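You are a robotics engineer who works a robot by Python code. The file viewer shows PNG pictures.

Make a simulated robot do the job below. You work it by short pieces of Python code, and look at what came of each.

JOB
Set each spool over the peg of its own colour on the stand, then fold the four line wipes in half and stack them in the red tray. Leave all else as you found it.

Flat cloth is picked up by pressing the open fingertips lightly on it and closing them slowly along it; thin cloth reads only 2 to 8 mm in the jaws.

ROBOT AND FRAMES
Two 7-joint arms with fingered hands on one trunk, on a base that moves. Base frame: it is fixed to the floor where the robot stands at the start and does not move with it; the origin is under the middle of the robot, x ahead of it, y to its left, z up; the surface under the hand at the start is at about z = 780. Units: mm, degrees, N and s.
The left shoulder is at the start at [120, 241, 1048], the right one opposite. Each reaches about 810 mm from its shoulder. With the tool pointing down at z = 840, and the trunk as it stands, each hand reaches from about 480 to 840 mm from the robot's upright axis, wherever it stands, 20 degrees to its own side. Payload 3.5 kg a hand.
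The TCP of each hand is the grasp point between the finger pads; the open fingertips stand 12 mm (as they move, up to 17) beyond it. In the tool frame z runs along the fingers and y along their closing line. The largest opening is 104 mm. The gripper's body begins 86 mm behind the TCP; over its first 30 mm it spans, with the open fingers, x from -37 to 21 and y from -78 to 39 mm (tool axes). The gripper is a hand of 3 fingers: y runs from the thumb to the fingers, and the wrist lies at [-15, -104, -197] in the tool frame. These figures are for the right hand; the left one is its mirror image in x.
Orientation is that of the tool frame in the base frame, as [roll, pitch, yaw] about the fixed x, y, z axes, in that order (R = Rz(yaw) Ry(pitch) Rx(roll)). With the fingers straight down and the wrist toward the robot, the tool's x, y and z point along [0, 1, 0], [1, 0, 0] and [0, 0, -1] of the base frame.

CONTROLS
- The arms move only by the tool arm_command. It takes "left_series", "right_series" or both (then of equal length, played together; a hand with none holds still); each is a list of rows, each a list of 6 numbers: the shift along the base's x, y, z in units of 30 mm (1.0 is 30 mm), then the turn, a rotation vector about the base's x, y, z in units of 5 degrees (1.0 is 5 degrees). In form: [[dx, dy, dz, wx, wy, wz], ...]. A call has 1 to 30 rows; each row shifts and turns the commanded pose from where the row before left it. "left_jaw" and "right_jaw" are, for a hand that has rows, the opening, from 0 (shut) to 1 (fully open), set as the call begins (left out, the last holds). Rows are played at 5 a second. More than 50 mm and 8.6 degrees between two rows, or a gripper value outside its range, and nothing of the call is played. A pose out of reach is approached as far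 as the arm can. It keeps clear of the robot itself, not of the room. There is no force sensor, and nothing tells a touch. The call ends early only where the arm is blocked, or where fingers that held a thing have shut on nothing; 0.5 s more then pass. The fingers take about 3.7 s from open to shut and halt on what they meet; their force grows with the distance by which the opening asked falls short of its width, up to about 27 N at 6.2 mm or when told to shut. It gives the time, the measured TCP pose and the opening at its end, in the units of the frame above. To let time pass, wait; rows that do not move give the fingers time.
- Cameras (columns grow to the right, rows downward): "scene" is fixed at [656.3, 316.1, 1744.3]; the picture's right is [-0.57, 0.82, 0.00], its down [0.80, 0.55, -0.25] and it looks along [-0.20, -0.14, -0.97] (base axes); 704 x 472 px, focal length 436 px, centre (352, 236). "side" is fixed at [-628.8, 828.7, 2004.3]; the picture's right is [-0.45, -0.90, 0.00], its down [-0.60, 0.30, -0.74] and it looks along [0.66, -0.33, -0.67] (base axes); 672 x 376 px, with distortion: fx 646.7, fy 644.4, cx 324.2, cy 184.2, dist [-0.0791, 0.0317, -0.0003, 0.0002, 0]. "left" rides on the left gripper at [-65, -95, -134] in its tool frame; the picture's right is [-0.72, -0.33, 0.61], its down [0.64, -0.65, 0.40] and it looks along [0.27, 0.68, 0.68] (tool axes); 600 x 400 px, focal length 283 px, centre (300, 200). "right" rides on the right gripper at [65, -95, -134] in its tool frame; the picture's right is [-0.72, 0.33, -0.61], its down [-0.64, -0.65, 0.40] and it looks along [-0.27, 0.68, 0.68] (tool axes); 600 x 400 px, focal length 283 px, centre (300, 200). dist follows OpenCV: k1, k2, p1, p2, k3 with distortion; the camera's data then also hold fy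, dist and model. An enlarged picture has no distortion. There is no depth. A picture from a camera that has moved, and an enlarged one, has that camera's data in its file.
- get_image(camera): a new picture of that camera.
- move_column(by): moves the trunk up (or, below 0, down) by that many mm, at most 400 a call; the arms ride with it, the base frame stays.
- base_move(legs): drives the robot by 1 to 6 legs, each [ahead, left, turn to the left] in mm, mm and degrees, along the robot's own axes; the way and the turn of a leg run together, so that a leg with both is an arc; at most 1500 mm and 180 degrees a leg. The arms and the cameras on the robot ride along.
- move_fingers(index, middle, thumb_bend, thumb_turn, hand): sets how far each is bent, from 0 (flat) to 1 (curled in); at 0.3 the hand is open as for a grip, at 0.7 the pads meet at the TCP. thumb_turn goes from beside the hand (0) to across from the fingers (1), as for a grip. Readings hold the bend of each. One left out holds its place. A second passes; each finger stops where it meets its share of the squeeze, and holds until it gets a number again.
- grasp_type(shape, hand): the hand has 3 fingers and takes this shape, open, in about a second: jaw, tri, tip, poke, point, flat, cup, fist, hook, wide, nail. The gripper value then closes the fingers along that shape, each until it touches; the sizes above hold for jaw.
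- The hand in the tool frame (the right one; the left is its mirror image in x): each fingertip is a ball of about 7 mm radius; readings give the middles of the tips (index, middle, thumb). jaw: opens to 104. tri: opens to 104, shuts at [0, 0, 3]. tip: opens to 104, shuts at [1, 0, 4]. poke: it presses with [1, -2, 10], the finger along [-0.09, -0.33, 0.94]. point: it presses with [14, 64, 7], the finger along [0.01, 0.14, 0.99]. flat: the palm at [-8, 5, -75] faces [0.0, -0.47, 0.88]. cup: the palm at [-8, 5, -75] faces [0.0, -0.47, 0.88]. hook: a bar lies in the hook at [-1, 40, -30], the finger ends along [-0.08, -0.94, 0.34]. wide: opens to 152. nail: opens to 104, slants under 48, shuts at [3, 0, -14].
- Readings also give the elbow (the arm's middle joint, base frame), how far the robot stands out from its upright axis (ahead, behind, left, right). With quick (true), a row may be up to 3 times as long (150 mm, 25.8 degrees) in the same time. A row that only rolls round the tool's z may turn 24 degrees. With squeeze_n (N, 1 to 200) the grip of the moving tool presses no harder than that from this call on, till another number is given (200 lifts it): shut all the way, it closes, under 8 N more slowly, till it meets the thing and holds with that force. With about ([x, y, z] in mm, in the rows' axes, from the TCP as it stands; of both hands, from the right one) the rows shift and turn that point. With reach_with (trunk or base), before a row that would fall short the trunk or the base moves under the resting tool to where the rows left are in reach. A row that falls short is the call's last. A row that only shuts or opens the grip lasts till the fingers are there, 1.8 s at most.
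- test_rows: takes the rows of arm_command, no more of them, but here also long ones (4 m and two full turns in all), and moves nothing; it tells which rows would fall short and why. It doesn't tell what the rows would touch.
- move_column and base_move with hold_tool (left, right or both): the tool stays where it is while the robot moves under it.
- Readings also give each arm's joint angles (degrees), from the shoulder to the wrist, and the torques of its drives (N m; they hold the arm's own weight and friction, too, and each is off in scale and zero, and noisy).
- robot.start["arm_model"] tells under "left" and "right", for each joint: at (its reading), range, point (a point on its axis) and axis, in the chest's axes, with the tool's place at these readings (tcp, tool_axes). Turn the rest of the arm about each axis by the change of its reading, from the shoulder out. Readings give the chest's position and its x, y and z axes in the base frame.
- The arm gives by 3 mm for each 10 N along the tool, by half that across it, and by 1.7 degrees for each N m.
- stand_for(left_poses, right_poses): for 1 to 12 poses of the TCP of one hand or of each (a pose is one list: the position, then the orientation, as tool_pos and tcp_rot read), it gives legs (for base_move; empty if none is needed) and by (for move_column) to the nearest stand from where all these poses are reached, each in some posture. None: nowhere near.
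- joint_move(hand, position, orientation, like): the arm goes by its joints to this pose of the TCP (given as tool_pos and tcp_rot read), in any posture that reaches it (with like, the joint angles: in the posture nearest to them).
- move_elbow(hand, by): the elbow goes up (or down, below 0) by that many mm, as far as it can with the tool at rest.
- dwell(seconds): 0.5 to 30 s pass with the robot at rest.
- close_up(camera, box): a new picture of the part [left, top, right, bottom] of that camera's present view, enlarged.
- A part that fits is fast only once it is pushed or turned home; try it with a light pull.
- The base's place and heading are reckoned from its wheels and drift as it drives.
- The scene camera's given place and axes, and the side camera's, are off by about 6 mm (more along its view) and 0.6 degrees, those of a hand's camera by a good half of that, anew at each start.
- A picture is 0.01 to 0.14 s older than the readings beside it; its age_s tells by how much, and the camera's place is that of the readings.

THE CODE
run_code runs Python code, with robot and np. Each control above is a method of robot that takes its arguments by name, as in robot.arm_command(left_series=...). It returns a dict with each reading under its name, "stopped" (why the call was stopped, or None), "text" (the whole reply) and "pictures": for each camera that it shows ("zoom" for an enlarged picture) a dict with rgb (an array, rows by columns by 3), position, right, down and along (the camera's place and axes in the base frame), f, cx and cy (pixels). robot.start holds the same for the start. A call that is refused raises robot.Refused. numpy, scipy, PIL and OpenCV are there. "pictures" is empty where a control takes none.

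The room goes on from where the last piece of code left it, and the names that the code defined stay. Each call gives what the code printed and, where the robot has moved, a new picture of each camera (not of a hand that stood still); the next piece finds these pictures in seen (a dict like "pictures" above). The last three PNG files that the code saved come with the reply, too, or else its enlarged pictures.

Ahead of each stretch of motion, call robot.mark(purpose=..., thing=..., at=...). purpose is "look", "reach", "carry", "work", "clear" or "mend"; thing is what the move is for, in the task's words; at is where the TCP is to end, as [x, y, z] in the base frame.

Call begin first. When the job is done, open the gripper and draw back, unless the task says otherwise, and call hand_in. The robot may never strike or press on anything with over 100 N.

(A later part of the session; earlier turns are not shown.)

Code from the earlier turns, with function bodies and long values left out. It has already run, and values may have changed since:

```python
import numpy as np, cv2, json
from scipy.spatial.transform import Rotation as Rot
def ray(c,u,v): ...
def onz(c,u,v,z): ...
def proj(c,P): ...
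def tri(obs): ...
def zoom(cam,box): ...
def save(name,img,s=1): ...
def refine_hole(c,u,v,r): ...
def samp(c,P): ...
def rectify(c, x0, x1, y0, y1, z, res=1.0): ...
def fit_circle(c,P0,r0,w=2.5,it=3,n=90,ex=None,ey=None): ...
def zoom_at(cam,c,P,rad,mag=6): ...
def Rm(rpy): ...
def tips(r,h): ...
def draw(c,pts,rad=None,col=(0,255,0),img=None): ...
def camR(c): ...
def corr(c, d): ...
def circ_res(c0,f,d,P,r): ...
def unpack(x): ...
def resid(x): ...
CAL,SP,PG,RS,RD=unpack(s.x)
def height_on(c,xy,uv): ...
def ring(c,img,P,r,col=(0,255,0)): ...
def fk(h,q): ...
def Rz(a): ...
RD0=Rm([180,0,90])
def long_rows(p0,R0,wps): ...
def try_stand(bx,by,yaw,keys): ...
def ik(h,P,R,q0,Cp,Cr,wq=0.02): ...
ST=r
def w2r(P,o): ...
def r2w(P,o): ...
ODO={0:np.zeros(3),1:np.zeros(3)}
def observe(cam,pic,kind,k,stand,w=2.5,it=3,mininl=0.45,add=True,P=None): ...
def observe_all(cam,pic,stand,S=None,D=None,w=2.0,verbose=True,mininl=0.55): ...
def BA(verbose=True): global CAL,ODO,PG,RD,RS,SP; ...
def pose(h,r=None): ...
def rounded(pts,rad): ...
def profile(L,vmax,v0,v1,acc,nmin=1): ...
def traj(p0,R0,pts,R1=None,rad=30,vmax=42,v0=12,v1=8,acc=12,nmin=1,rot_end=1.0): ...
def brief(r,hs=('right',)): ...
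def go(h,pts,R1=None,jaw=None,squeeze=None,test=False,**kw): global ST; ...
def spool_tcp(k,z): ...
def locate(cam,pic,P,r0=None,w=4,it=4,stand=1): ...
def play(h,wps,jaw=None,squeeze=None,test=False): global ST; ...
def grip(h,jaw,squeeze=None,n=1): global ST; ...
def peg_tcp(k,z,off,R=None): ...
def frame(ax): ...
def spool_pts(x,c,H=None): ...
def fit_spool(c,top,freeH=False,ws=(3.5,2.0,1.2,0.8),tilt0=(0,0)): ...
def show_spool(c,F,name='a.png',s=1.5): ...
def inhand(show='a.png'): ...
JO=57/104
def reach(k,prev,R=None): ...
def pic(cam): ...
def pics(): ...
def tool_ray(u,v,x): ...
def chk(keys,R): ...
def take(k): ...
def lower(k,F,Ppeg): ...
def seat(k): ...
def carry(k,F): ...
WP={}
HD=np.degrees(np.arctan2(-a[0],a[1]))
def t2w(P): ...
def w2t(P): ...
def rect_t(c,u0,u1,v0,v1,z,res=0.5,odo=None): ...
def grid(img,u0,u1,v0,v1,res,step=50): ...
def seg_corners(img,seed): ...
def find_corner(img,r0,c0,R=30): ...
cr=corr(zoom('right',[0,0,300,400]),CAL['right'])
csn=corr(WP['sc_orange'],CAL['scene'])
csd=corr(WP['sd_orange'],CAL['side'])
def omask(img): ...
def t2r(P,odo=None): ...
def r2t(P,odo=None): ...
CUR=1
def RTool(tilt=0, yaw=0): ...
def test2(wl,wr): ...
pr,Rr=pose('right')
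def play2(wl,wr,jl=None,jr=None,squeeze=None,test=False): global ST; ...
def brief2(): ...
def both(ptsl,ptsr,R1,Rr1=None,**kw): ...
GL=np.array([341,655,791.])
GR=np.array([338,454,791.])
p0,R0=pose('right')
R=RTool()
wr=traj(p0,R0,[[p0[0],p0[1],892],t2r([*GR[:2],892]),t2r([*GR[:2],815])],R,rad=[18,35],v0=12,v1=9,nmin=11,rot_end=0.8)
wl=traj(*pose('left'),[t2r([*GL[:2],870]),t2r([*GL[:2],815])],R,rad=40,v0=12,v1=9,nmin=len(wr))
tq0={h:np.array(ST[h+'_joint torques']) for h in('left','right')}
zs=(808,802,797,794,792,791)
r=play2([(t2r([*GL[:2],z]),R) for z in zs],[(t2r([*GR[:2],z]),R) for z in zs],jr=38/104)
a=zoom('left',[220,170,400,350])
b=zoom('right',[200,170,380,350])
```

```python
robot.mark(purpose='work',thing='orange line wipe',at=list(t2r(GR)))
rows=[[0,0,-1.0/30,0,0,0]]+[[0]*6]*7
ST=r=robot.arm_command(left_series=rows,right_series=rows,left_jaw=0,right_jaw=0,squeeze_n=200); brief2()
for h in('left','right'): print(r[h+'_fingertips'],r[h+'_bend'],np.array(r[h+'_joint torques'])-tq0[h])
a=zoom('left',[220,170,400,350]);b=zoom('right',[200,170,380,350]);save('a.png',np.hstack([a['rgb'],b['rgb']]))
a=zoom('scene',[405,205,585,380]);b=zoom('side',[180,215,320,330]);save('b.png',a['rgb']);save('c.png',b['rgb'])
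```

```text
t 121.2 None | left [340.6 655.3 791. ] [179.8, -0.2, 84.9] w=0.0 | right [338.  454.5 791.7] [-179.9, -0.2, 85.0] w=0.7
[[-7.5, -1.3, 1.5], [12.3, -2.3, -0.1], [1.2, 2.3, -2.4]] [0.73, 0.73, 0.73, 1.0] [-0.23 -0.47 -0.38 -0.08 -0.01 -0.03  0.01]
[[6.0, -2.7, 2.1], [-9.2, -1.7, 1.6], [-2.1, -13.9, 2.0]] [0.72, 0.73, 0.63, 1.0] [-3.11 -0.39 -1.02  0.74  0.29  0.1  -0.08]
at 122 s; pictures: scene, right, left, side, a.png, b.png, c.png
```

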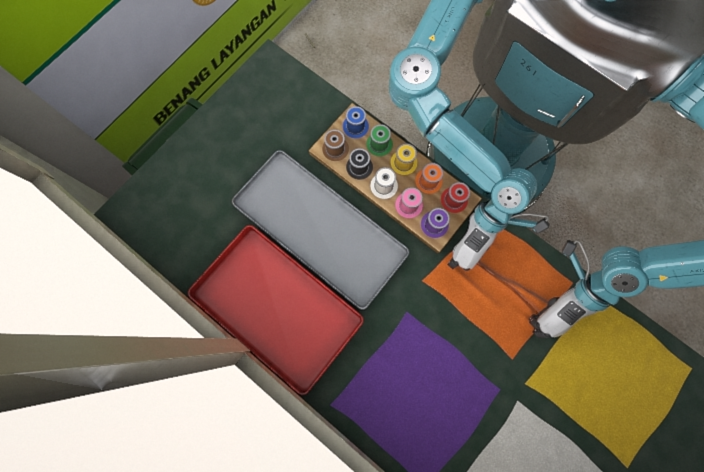

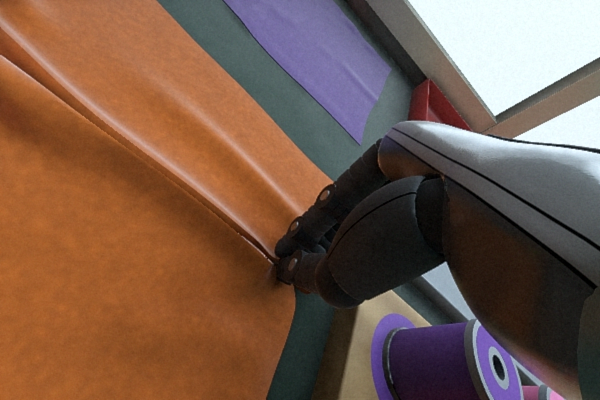

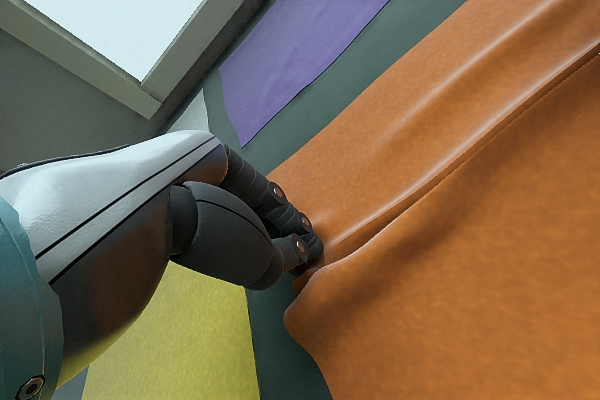

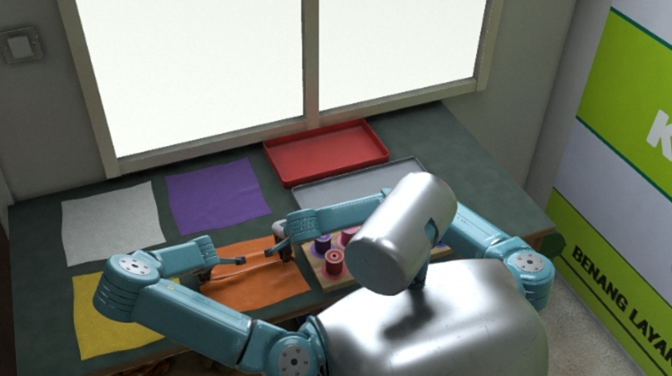

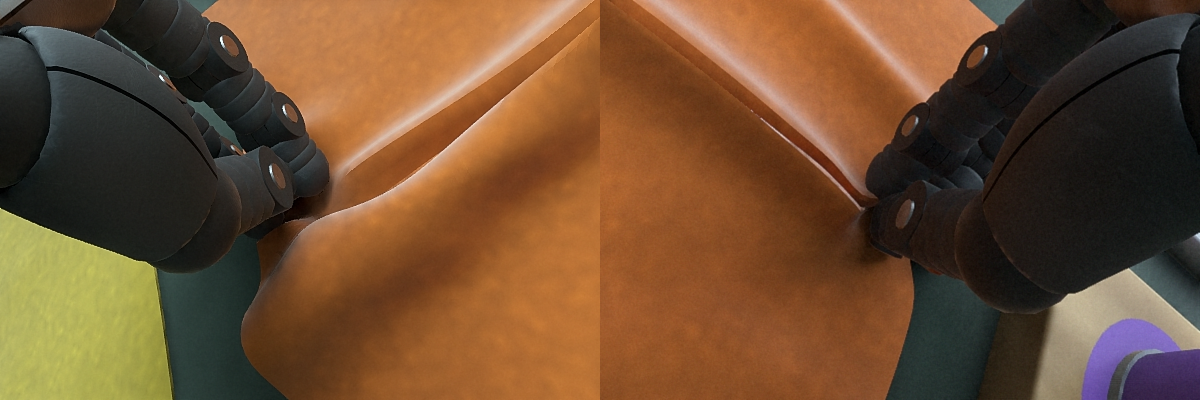

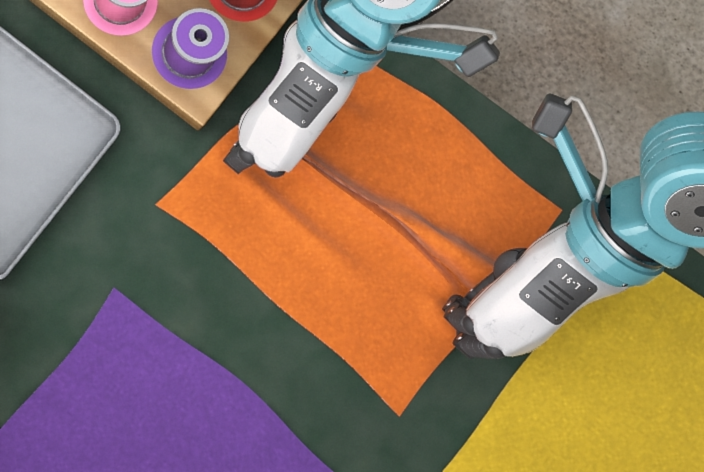

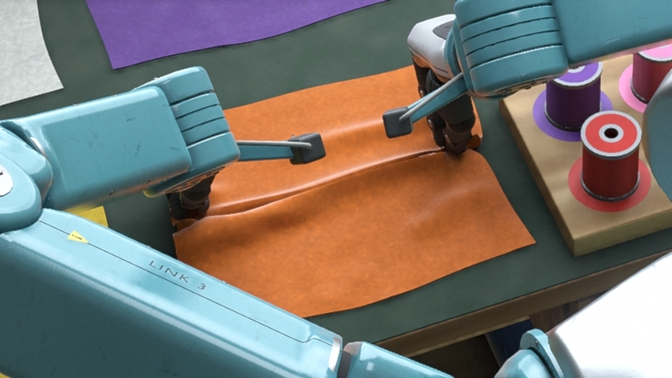

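```python
a=zoom('left',[255,205,355,305]);b=zoom('right',[235,210,335,310]);save('a.png',np.hstack([a['rgb'],b['rgb']]),1.3)
a=zoom('side',[180,255,240,300]);b=zoom('side',[250,230,310,275]);save('b.png',np.hstack([a['rgb'],b['rgb']]),1.1)
def table_view(cam,box,u0,u1,v0,v1,z=782,res=0.5):
    c=corr(zoom(cam,box),CAL[cam]); return grid(rect_t(c,u0,u1,v0,v1,z,res,ODO[CUR] if cam in('left','right') else None),u0,u1,v0,v1,res)
save('c.png',np.hstack([table_view('scene',[405,205,585,380],195,485,405,695),table_view('side',[180,215,320,330],195,485,405,695)]))
print(ST['text'])
```

```text
time: 121.2
left_tool_pos: [396.8, 622.6, 791.0]
left_tcp_rot: [179.8, -0.2, 84.9]
left_width: 0.0
left_shape: jaw
left_bend: [0.73, 0.73, 0.73, 1.0]
left_fingertips: [[-7.5, -1.3, 1.5], [12.3, -2.3, -0.1], [1.2, 2.3, -2.4]]
left_joint angles: [-36.3, 127.8, 28.4, 115.4, 51.9, -37.9, 82.8]
left_joint torques: [8.8, 4.2, 4.9, -1.16, -0.23, -0.01, -0.07]
left_elbow: [135.0, 814.0, 1147.0]
right_tool_pos: [376.5, 422.8, 791.7]
right_tcp_rot: [-179.9, -0.2, 85.0]
right_width: 0.7
right_shape: jaw
right_bend: [0.72, 0.73, 0.63, 1.0]
right_fingertips: [[6.0, -2.7, 2.1], [-9.2, -1.7, 1.6], [-2.1, -13.9, 2.0]]
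right_joint angles: [98.7, -4.9, -92.4, 80.1, -134.1, 84.3, -92.3]
right_joint torques: [15.98, 0.37, 4.45, 0.37, -0.22, 0.01, -0.07]
right_elbow: [194.0, 148.0, 1007.0]
left joints allow a turn about the tool's z of: [30.0, -100.0]
right joints allow a turn about the tool's z of: [40.0, -60.0]
trunk travel left (down, up): [-148.0, 606.0]
robot x, y, heading: [-200.9, 371.8, -5.8]
stands out: [610.0, 240.0, 550.0, 300.0]
chest position: [-100.5, 364.1, 1053.7]
chest axes: [[0.9552, -0.0948, -0.2803], [0.0988, 0.9951, 0.0001], [0.279, -0.0278, 0.9599]]
at 122 s; pictures: a.png, b.png, c.png
```

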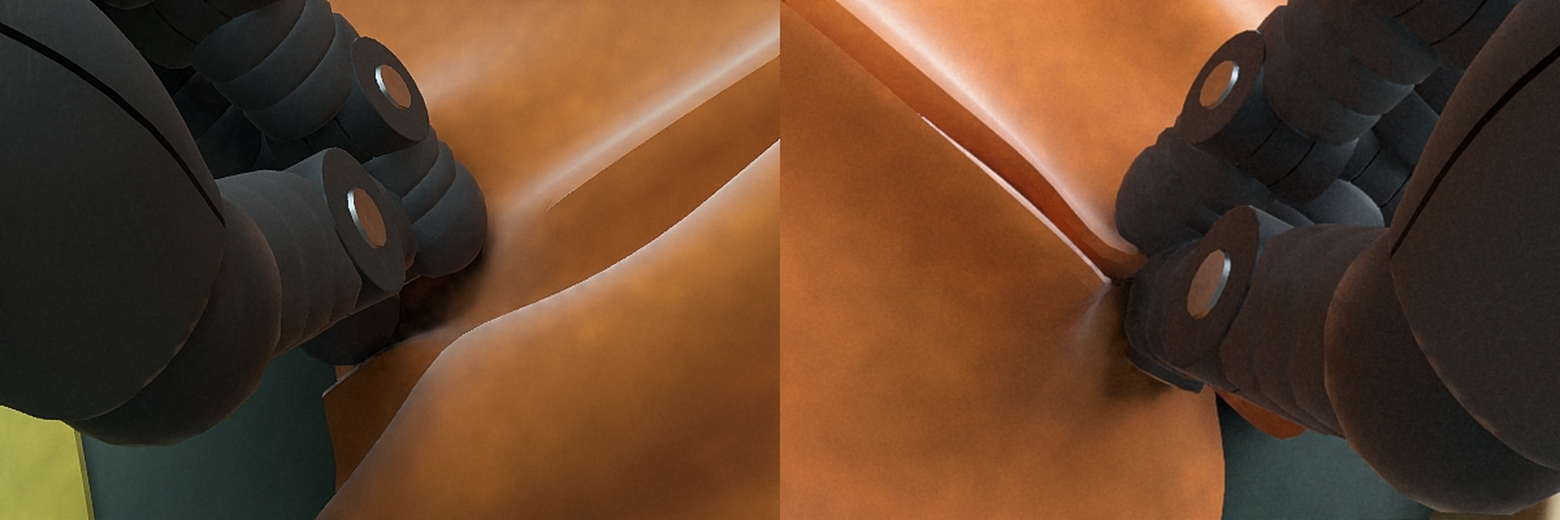

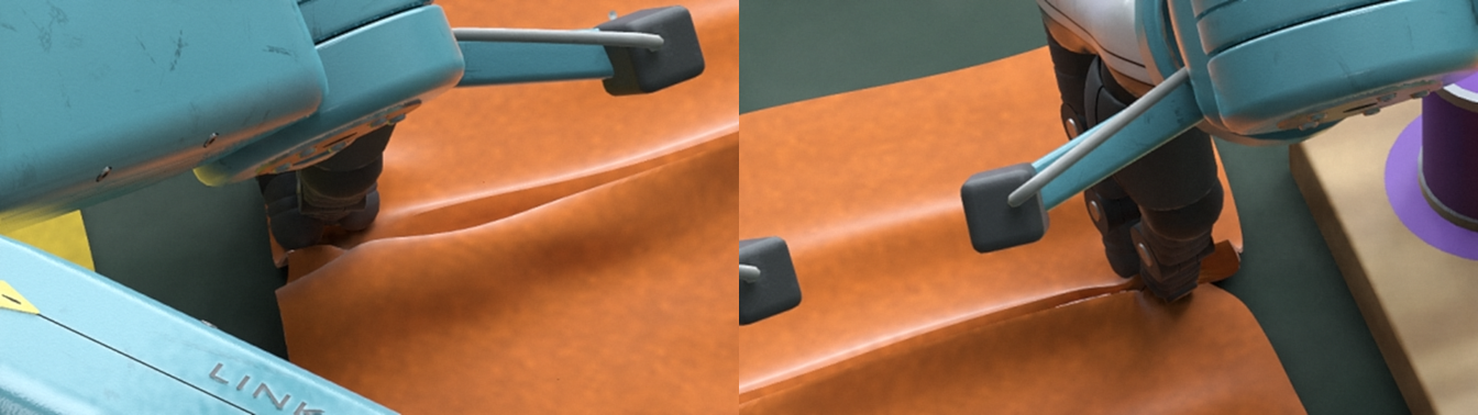

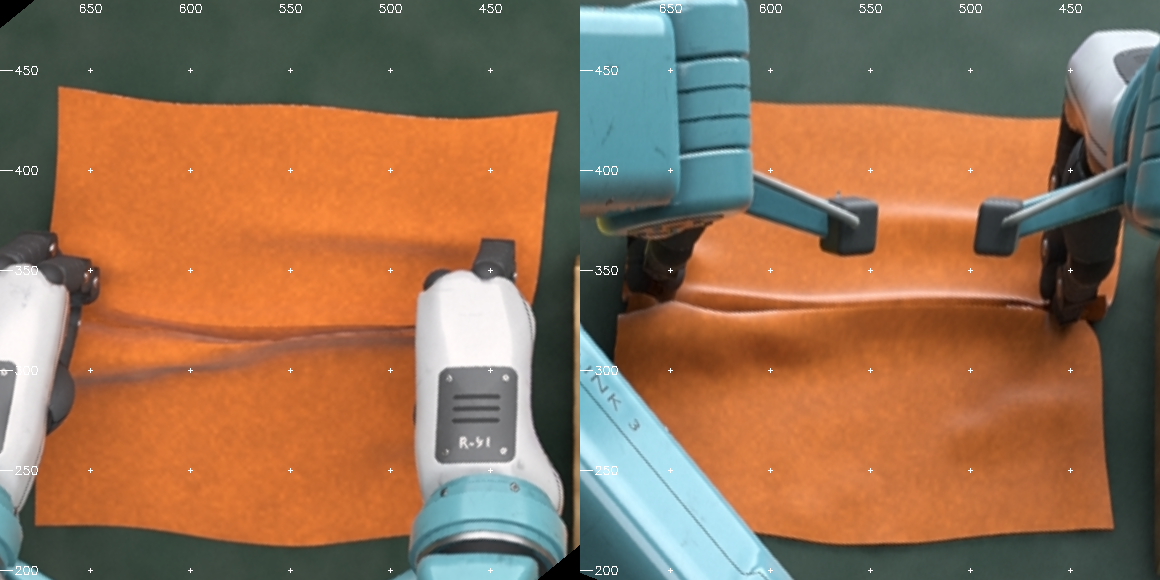

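```python
robot.mark(purpose='mend',thing='orange line wipe',at=list(t2r(GL)))
ST=r=robot.arm_command(left_series=[[0]*6]*2,left_jaw=40/104); brief2()
for h in('left',): print(r[h+'_fingertips'],r[h+'_bend'],np.array(r[h+'_joint torques'])-tq0[h])
a=zoom('left',[220,170,400,350]);save('a.png',a['rgb'],1.5)
save('c.png',np.hstack([table_view('scene',[405,205,585,380],195,485,405,695),table_view('side',[180,215,320,330],195,485,405,695)]))
```

```text
t 123.4 None | left [340.8 655.5 790.8] [179.8, -0.2, 84.9] w=29.2 | right [338.1 454.1 791.9] [-179.9, -0.1, 85.0] w=0.0
[[-5.4, 16.2, 1.1], [10.6, 20.7, 2.1], [-1.9, -2.3, -3.0]] [0.66, 0.61, 0.85, 1.0] [-0.28  0.62 -0.29 -0.1   0.09  0.02 -0.04]
at 124 s; pictures: scene, left, side, a.png, c.png
```

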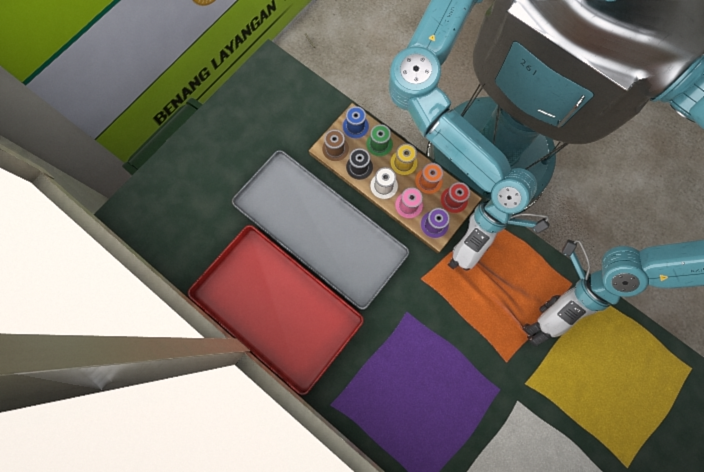

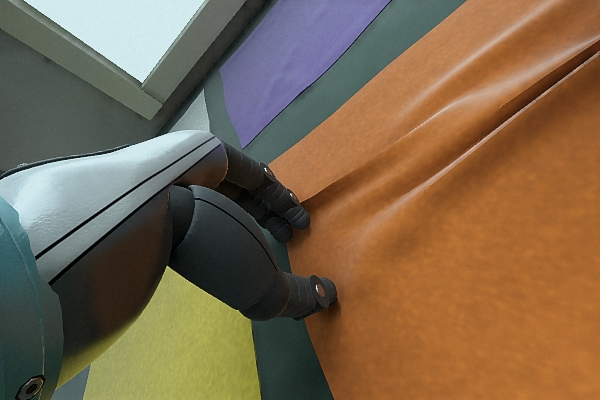

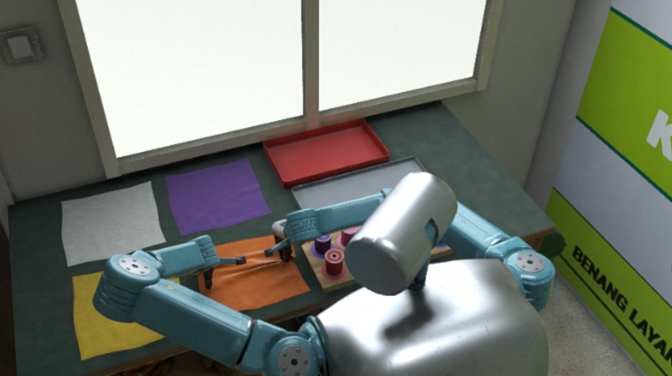

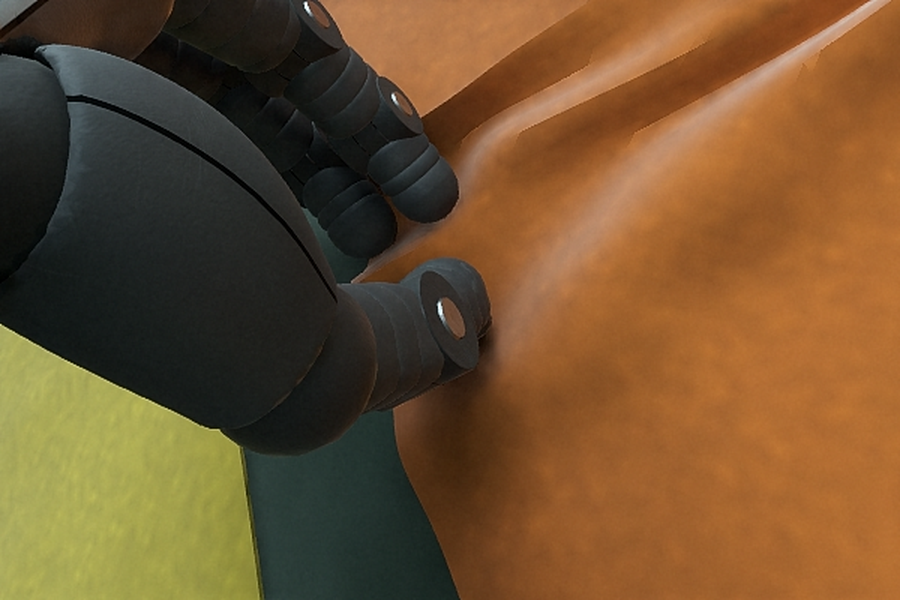

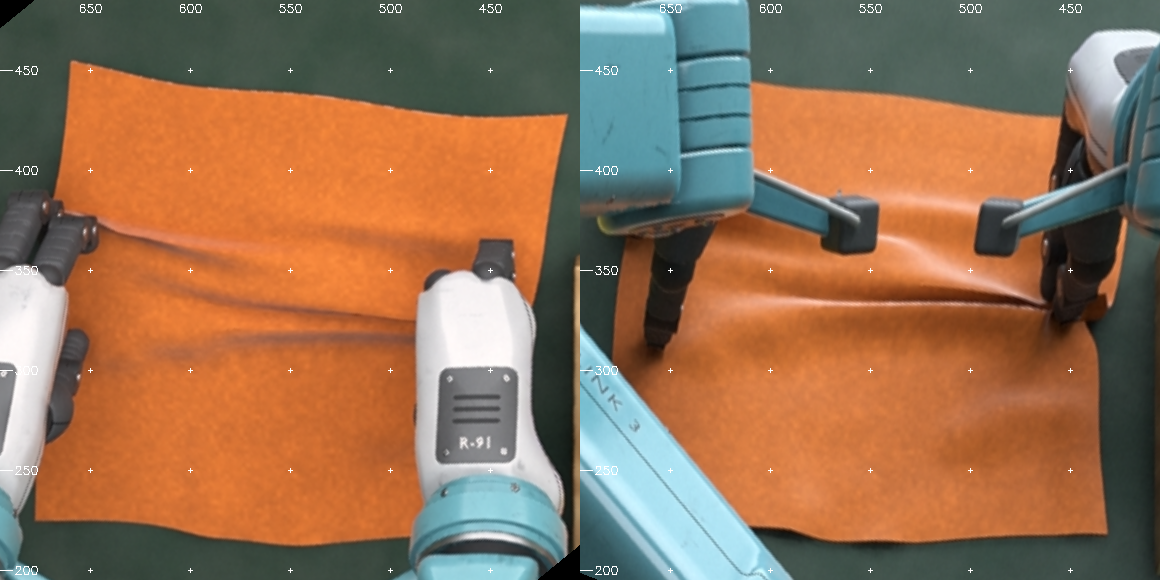

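```python
r=robot.get_image(camera='left'); print(r.keys())
pl,Rl=pose('left')
RL=RTool(1.5)
# aim currently 790.0 (reads 790.8): rows are relative to the aim
aim=t2r([341,655,790.0])
w=[(t2r([341,655,797]),R),(t2r([345,649,799]),RL),(t2r([345,649,794]),RL),(t2r([345,649,791]),RL),(t2r([345,649,789]),RL)]
ST=r=robot.arm_command(left_series=long_rows(aim,R,w)); brief2()
for h in('left',): print(r[h+'_fingertips'],r[h+'_bend'],np.array(r[h+'_joint torques'])-tq0[h],r2t(tips(r,h)).round(1).tolist())
a=zoom('left',[220,170,400,350]);save('a.png',a['rgb'],1.5)
```

```text
dict_keys(['stopped', 'text', 'taken', 'pictures'])
t 125.4 None | left [345.4 648.3 793.1] [178.5, 0.0, 84.9] w=40.3 | right [337.9 453.9 792. ] [-179.9, -0.1, 85.0] w=0.0
[[-5.7, 27.1, 4.2], [10.8, 29.4, 3.7], [0.9, -28.6, 3.3]] [0.55, 0.54, 0.55, 1.0] [-2.18  0.13 -2.31  0.05  0.31  0.03 -0.12] [[372.6, 642.6, 789.6], [374.9, 659.1, 790.2], [316.9, 649.2, 789.1]]
at 125 s; pictures: scene, left, side, a.png
```

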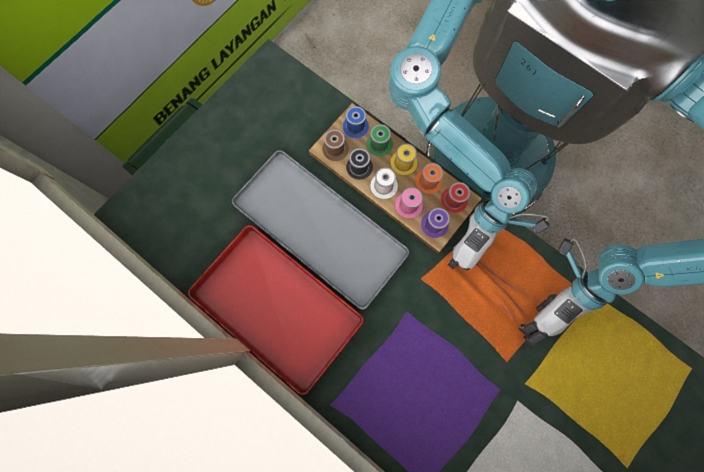

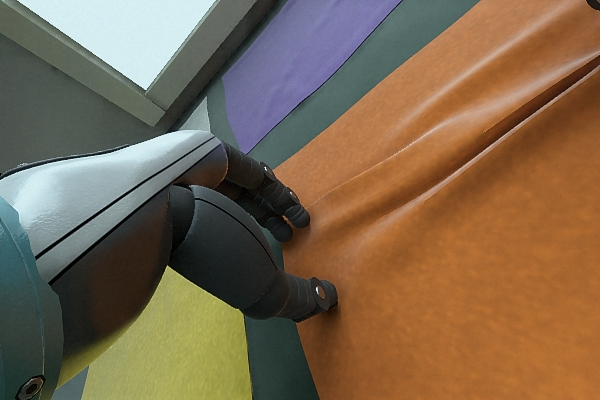

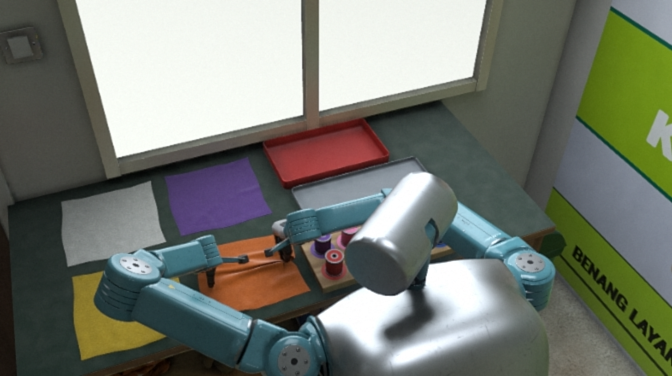

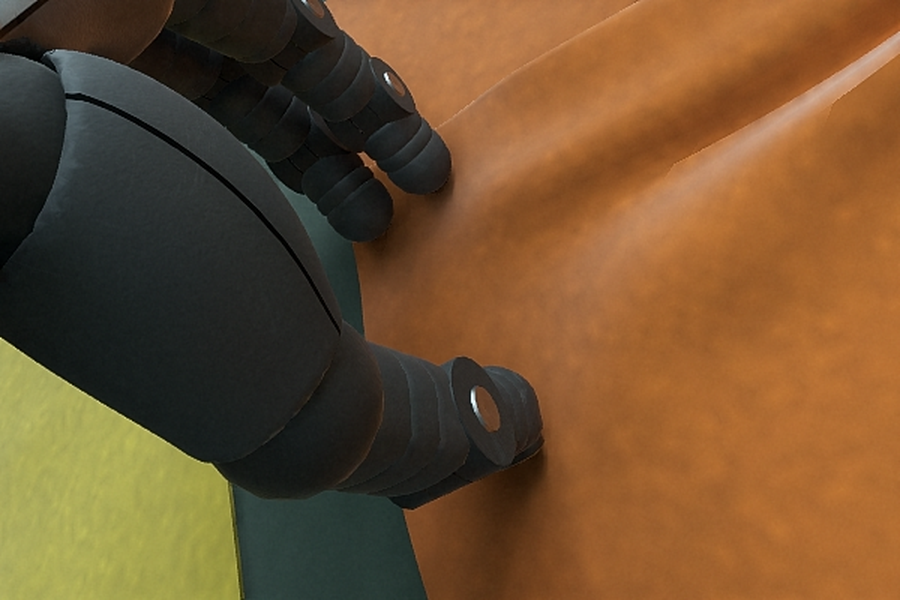

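```python
ST=r=robot.arm_command(left_series=[[0]*6]*4,left_jaw=18/104); brief2()
for h in('left',): print(r[h+'_fingertips'],r[h+'_bend'],np.array(r[h+'_joint torques'])-tq0[h],r2t(tips(r,h)).round(1).tolist())
a=zoom('left',[220,170,400,350]);save('a.png',a['rgb'],1.5)
save('c.png',np.hstack([table_view('scene',[405,205,585,380],195,485,405,695),table_view('side',[180,215,320,330],195,485,405,695)]))
```

```text
t 127.1 None | left [344.7 648.8 791. ] [178.3, 0.0, 84.9] w=10.4 | right [338.1 454.  792. ] [-179.9, -0.1, 85.0] w=0.0
[[-5.8, 7.8, 2.5], [11.0, 10.0, 3.3], [-0.9, -7.8, 1.1]] [0.71, 0.69, 0.66, 1.0] [-1.12 -0.46 -1.26 -0.11  0.26 -0.2  -0.09] [[352.5, 643.0, 788.7], [354.8, 659.8, 788.0], [336.9, 647.9, 789.7]]
at 127 s; pictures: scene, left, side, a.png, c.png
```

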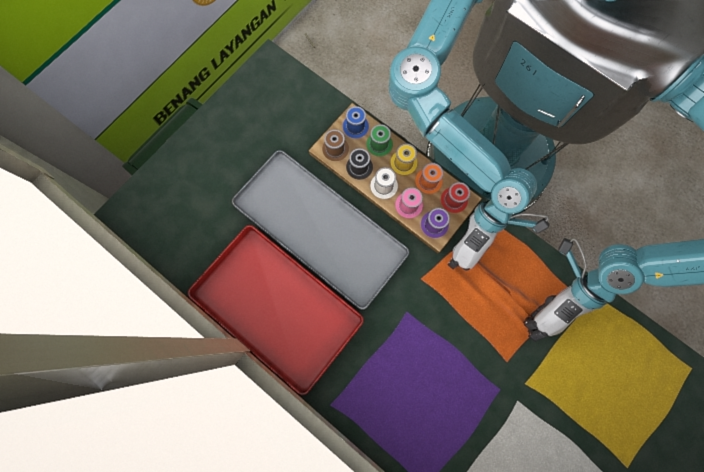

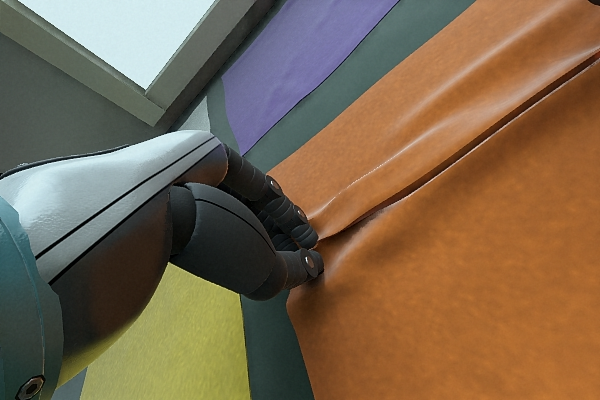

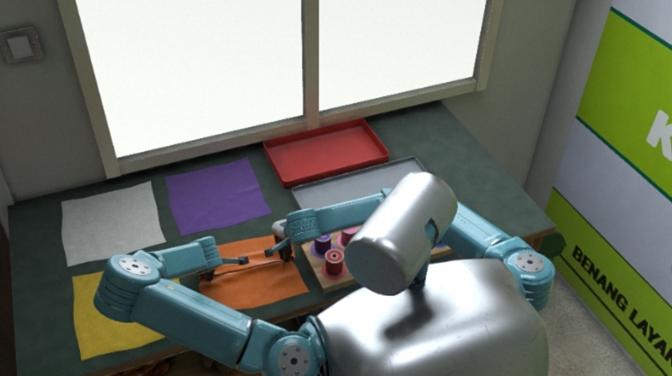

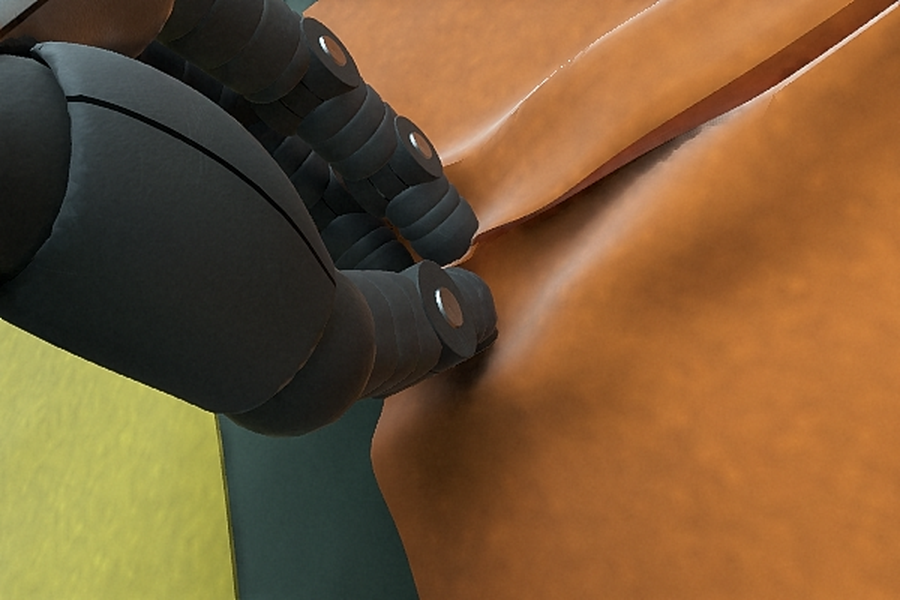

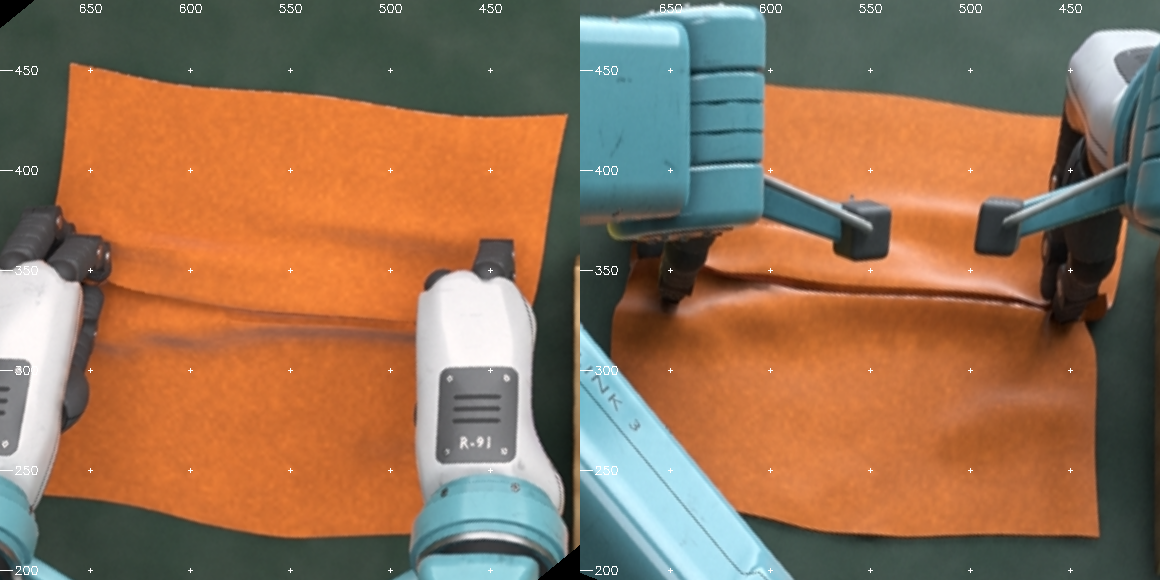

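```python
ST=r=robot.arm_command(left_series=[[0,0,-1.0/30,0,0,0]]+[[0]*6]*4,left_jaw=0); brief2()
for h in('left','right'): print(r[h+'_fingertips'],r[h+'_bend'],np.array(r[h+'_joint torques'])-tq0[h],r2t(tips(r,h)).round(1).tolist())
a=zoom('left',[255,205,355,305]);b=zoom('right',[235,210,335,310]);save('a.png',np.hstack([a['rgb'],b['rgb']]),1.3)
a=zoom('side',[180,255,240,300]);b=zoom('side',[250,230,310,275]);save('b.png',np.hstack([a['rgb'],b['rgb']]),1.1)
save('c.png',np.hstack([table_view('scene',[405,205,585,380],195,485,405,695),table_view('side',[180,215,320,330],195,485,405,695)]))
```

```text
t 128.7 None | left [345.8 649.1 791.5] [178.2, 0.0, 84.9] w=2.7 | right [338. 454. 792.] [-179.9, -0.1, 85.0] w=0.0
[[-5.3, 5.4, 3.7], [10.4, 4.8, 1.8], [-1.2, -7.1, 1.7]] [0.7, 0.71, 0.68, 1.0] [-2.12 -0.74 -1.96  0.68  0.42  0.02 -0.09] [[351.3, 643.8, 788.0], [350.7, 659.5, 789.9], [338.8, 647.9, 789.6]]
[[6.0, -4.3, 2.0], [-9.8, -1.7, 3.1], [-2.4, -12.1, 1.9]] [0.72, 0.72, 0.65, 1.0] [-2.48 -0.66 -1.13  1.1   0.34  0.06 -0.04] [[333.7, 460.0, 790.0], [336.3, 444.2, 788.9], [325.9, 451.6, 790.1]]
at 129 s; pictures: scene, left, side, a.png, b.png, c.png
```

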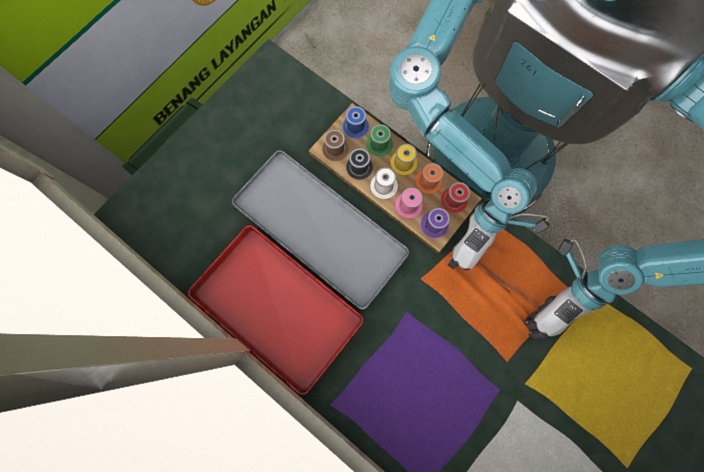

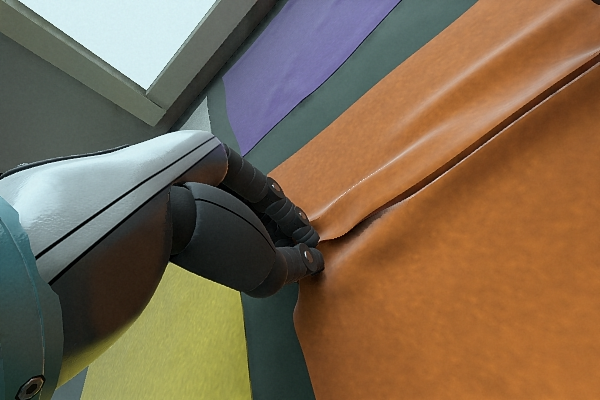

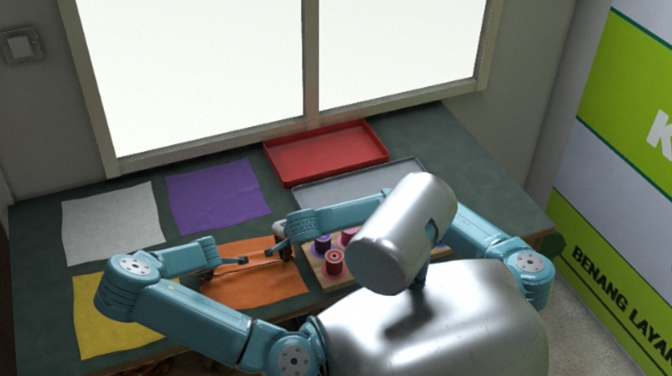

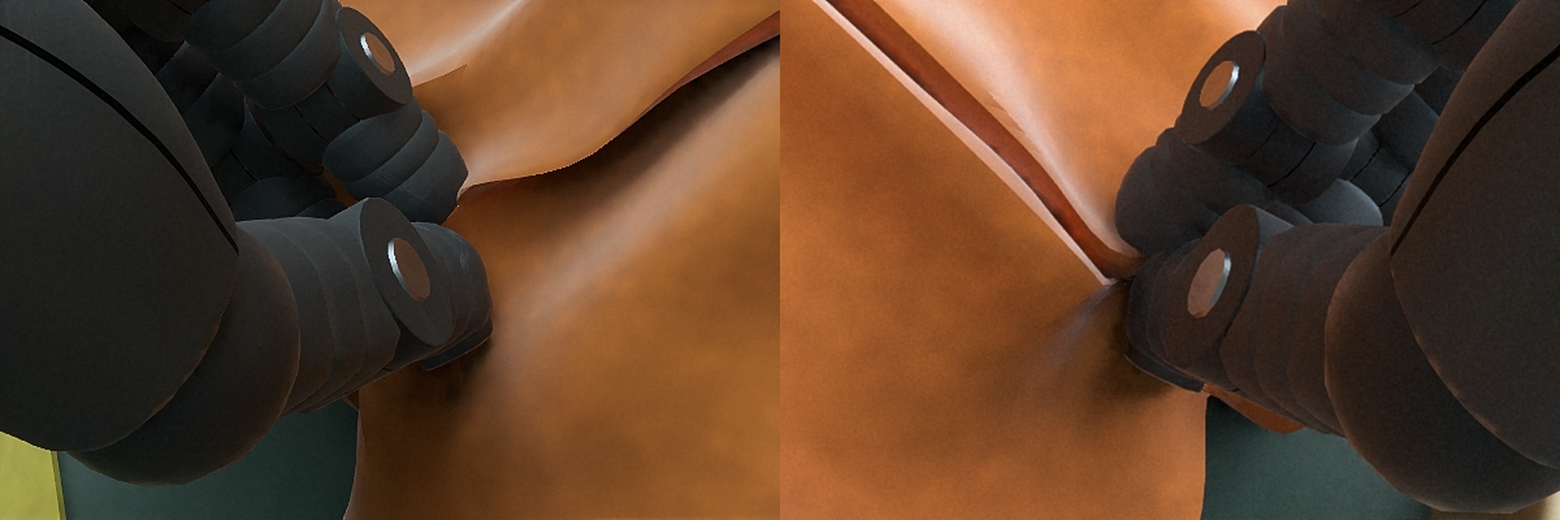

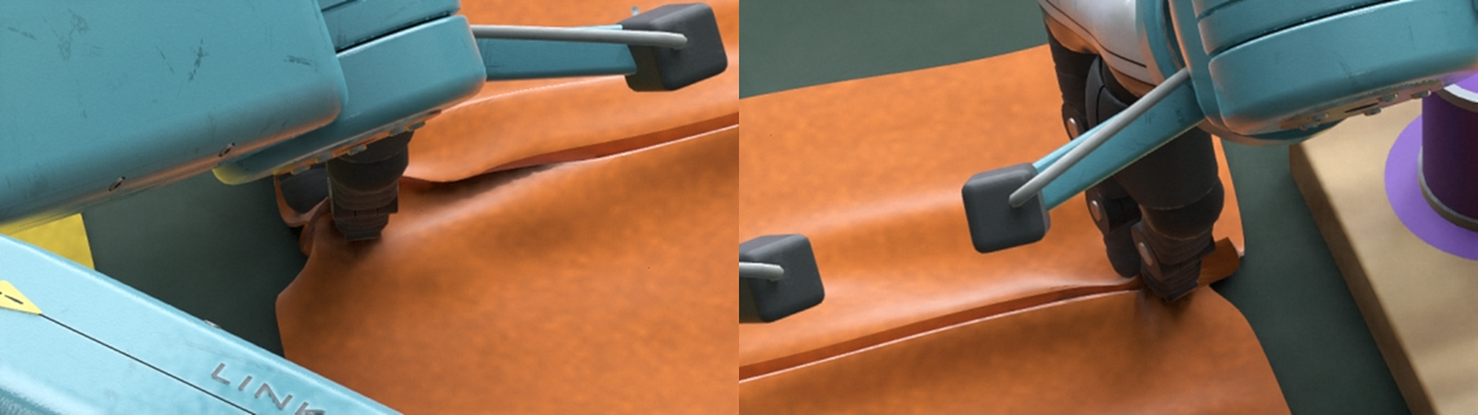

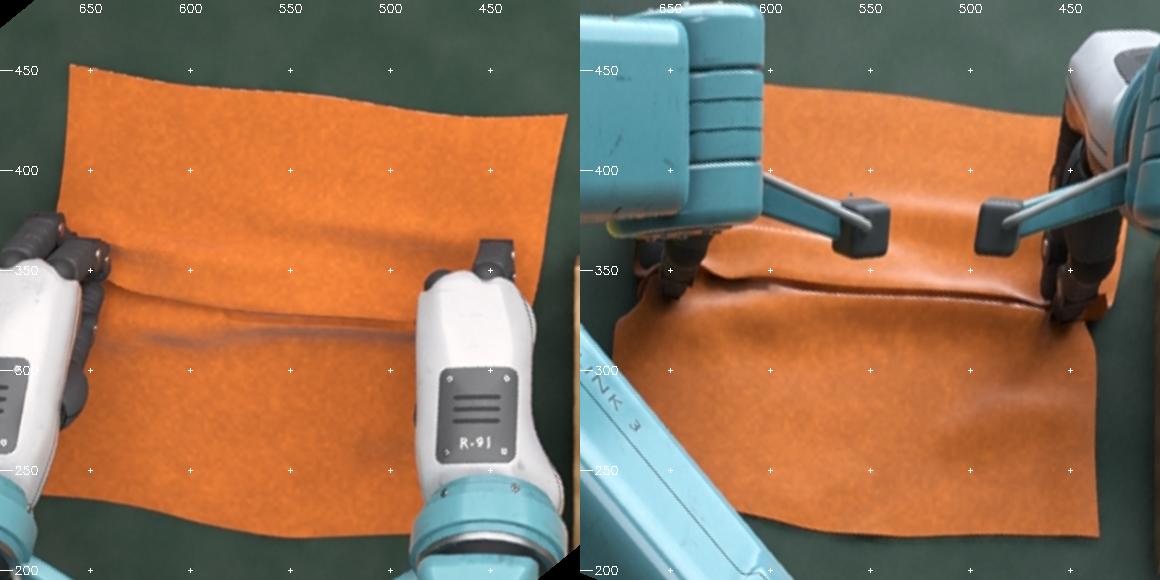

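```python
robot.mark(purpose='work',thing='orange line wipe',at=list(t2r([336,454,950])))
rows=[[0,0,d/30,0,0,0] for d in (4,6,8,10,12,10)]
ST=r=robot.arm_command(left_series=rows,right_series=rows); brief2()
for h in('left','right'): print(r[h+'_fingertips'],r[h+'_bend'])
a=zoom('left',[220,170,400,350]);b=zoom('right',[200,170,380,350]);save('a.png',np.hstack([a['rgb'],b['rgb']]))
a=zoom('side',[170,200,330,320]);save('b.png',a['rgb'],1.5)
```

```text
t 130.3 None | left [344.7 649.2 839.2] [178.4, 0.0, 84.9] w=0.0 | right [337.8 453.8 840.2] [-179.9, -0.1, 85.0] w=0.0
[[-6.8, 6.6, 4.1], [9.6, -0.9, 1.0], [-1.9, -7.6, 1.8]] [0.7, 0.73, 0.7, 1.0]
[[6.0, -4.3, 2.0], [-9.8, -1.7, 3.1], [-2.4, -12.1, 1.9]] [0.72, 0.72, 0.65, 1.0]
at 131 s; pictures: scene, right, left, side, a.png, b.png
```

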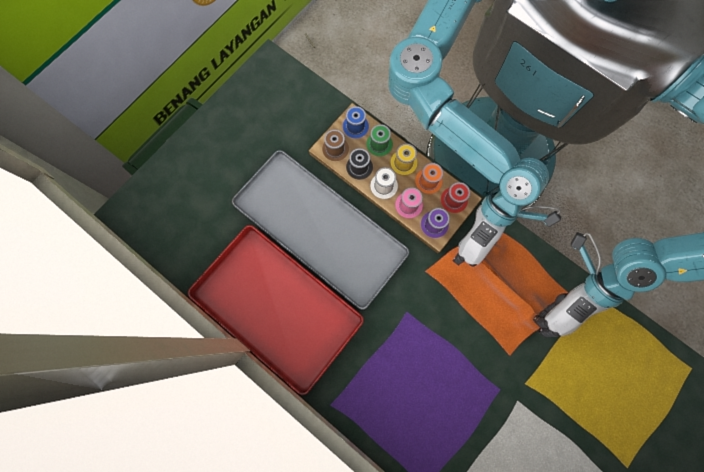

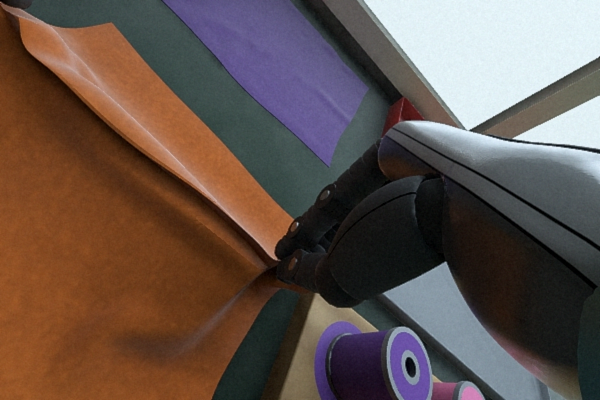

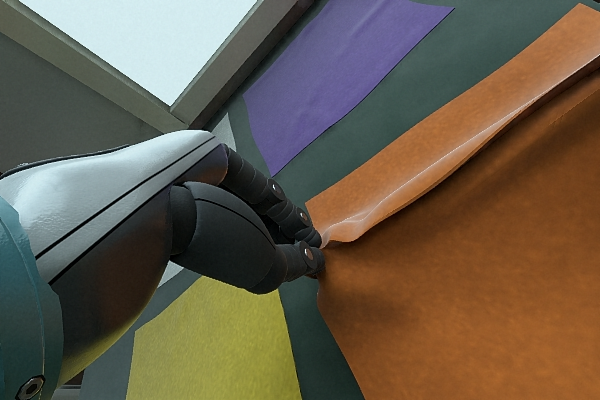

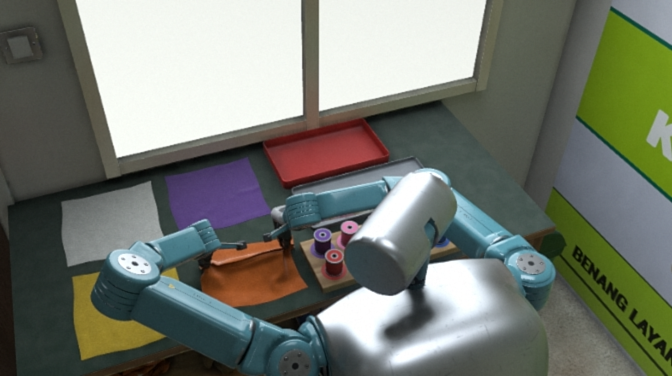

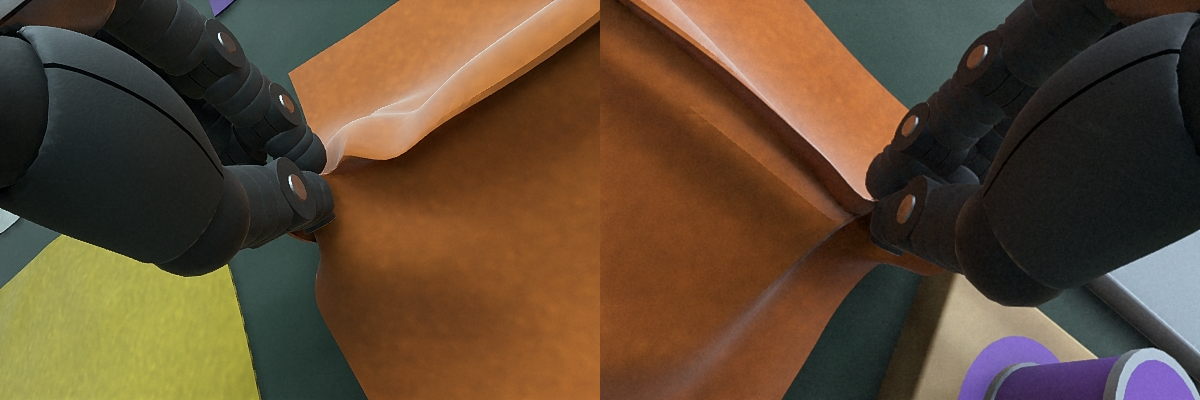

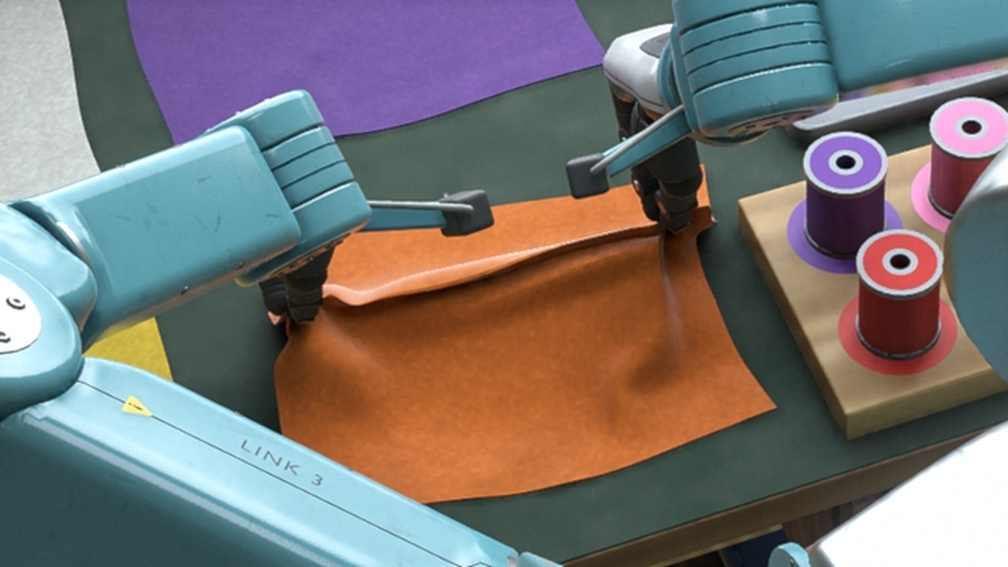

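```python
def base_t():
    x,y,hd=ST['robot x, y, heading']; return r2t([x,y,0])[:2],hd-HD-ODO[CUR][2]
def pair(cpts,half,tilt,**kw):
    # cpts: path of the midpoint (table frame); hands at +-half along v
    L=[t2r(np.array(p)+[0,half,0]) for p in cpts]; Rr=[t2r(np.array(p)-[0,half,0]) for p in cpts]
    return both(L,Rr,RTool(tilt),**kw)
print(base_t())
HALF=99
wl,wr=pair([[341,552,935],[440,535,972],[467,353,972]],HALF,12,rad=[45,60],vmax=30,v0=12,v1=8,acc=7)
play2(wl,wr,test=True)
robot.mark(purpose='work',thing='orange line wipe',at=list(wr[-1][0]))
r=play2(wl,wr)
a=zoom('scene',[250,130,500,330]);save('a.png',a['rgb'],1.5)
```

```text
(array([-232.69071465,  352.75279738]), np.float64(-0.7416401435789757))
15 left hand would fall short: row 12, 13, 14, 15 (row 12: joint 2 at its end (1 is at the shoulder); short by 3.0 mm and 0.0 degrees; another posture of the arm reaches the last pose; with reach_with the robot looks for a place from which the rows are in reach)
left fingertips at the last pose, as now bent (base frame): [[512.0, 402.0, 969.0], [505.0, 419.0, 970.0], [499.0, 407.0, 968.0]]
right fingertips at the last pose, as now bent (base frame): [[485.0, 217.0, 969.0], [486.0, 201.0, 968.0], [477.0, 210.0, 967.0]]
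t 133.6 None | left [460.3 498.9 972. ] [169.5, -0.2, 84.8] w=0.0 | right [460.8 297.4 972.2] [169.6, -0.1, 85.1] w=0.0
at 134 s; pictures: scene, right, left, side, a.png
```

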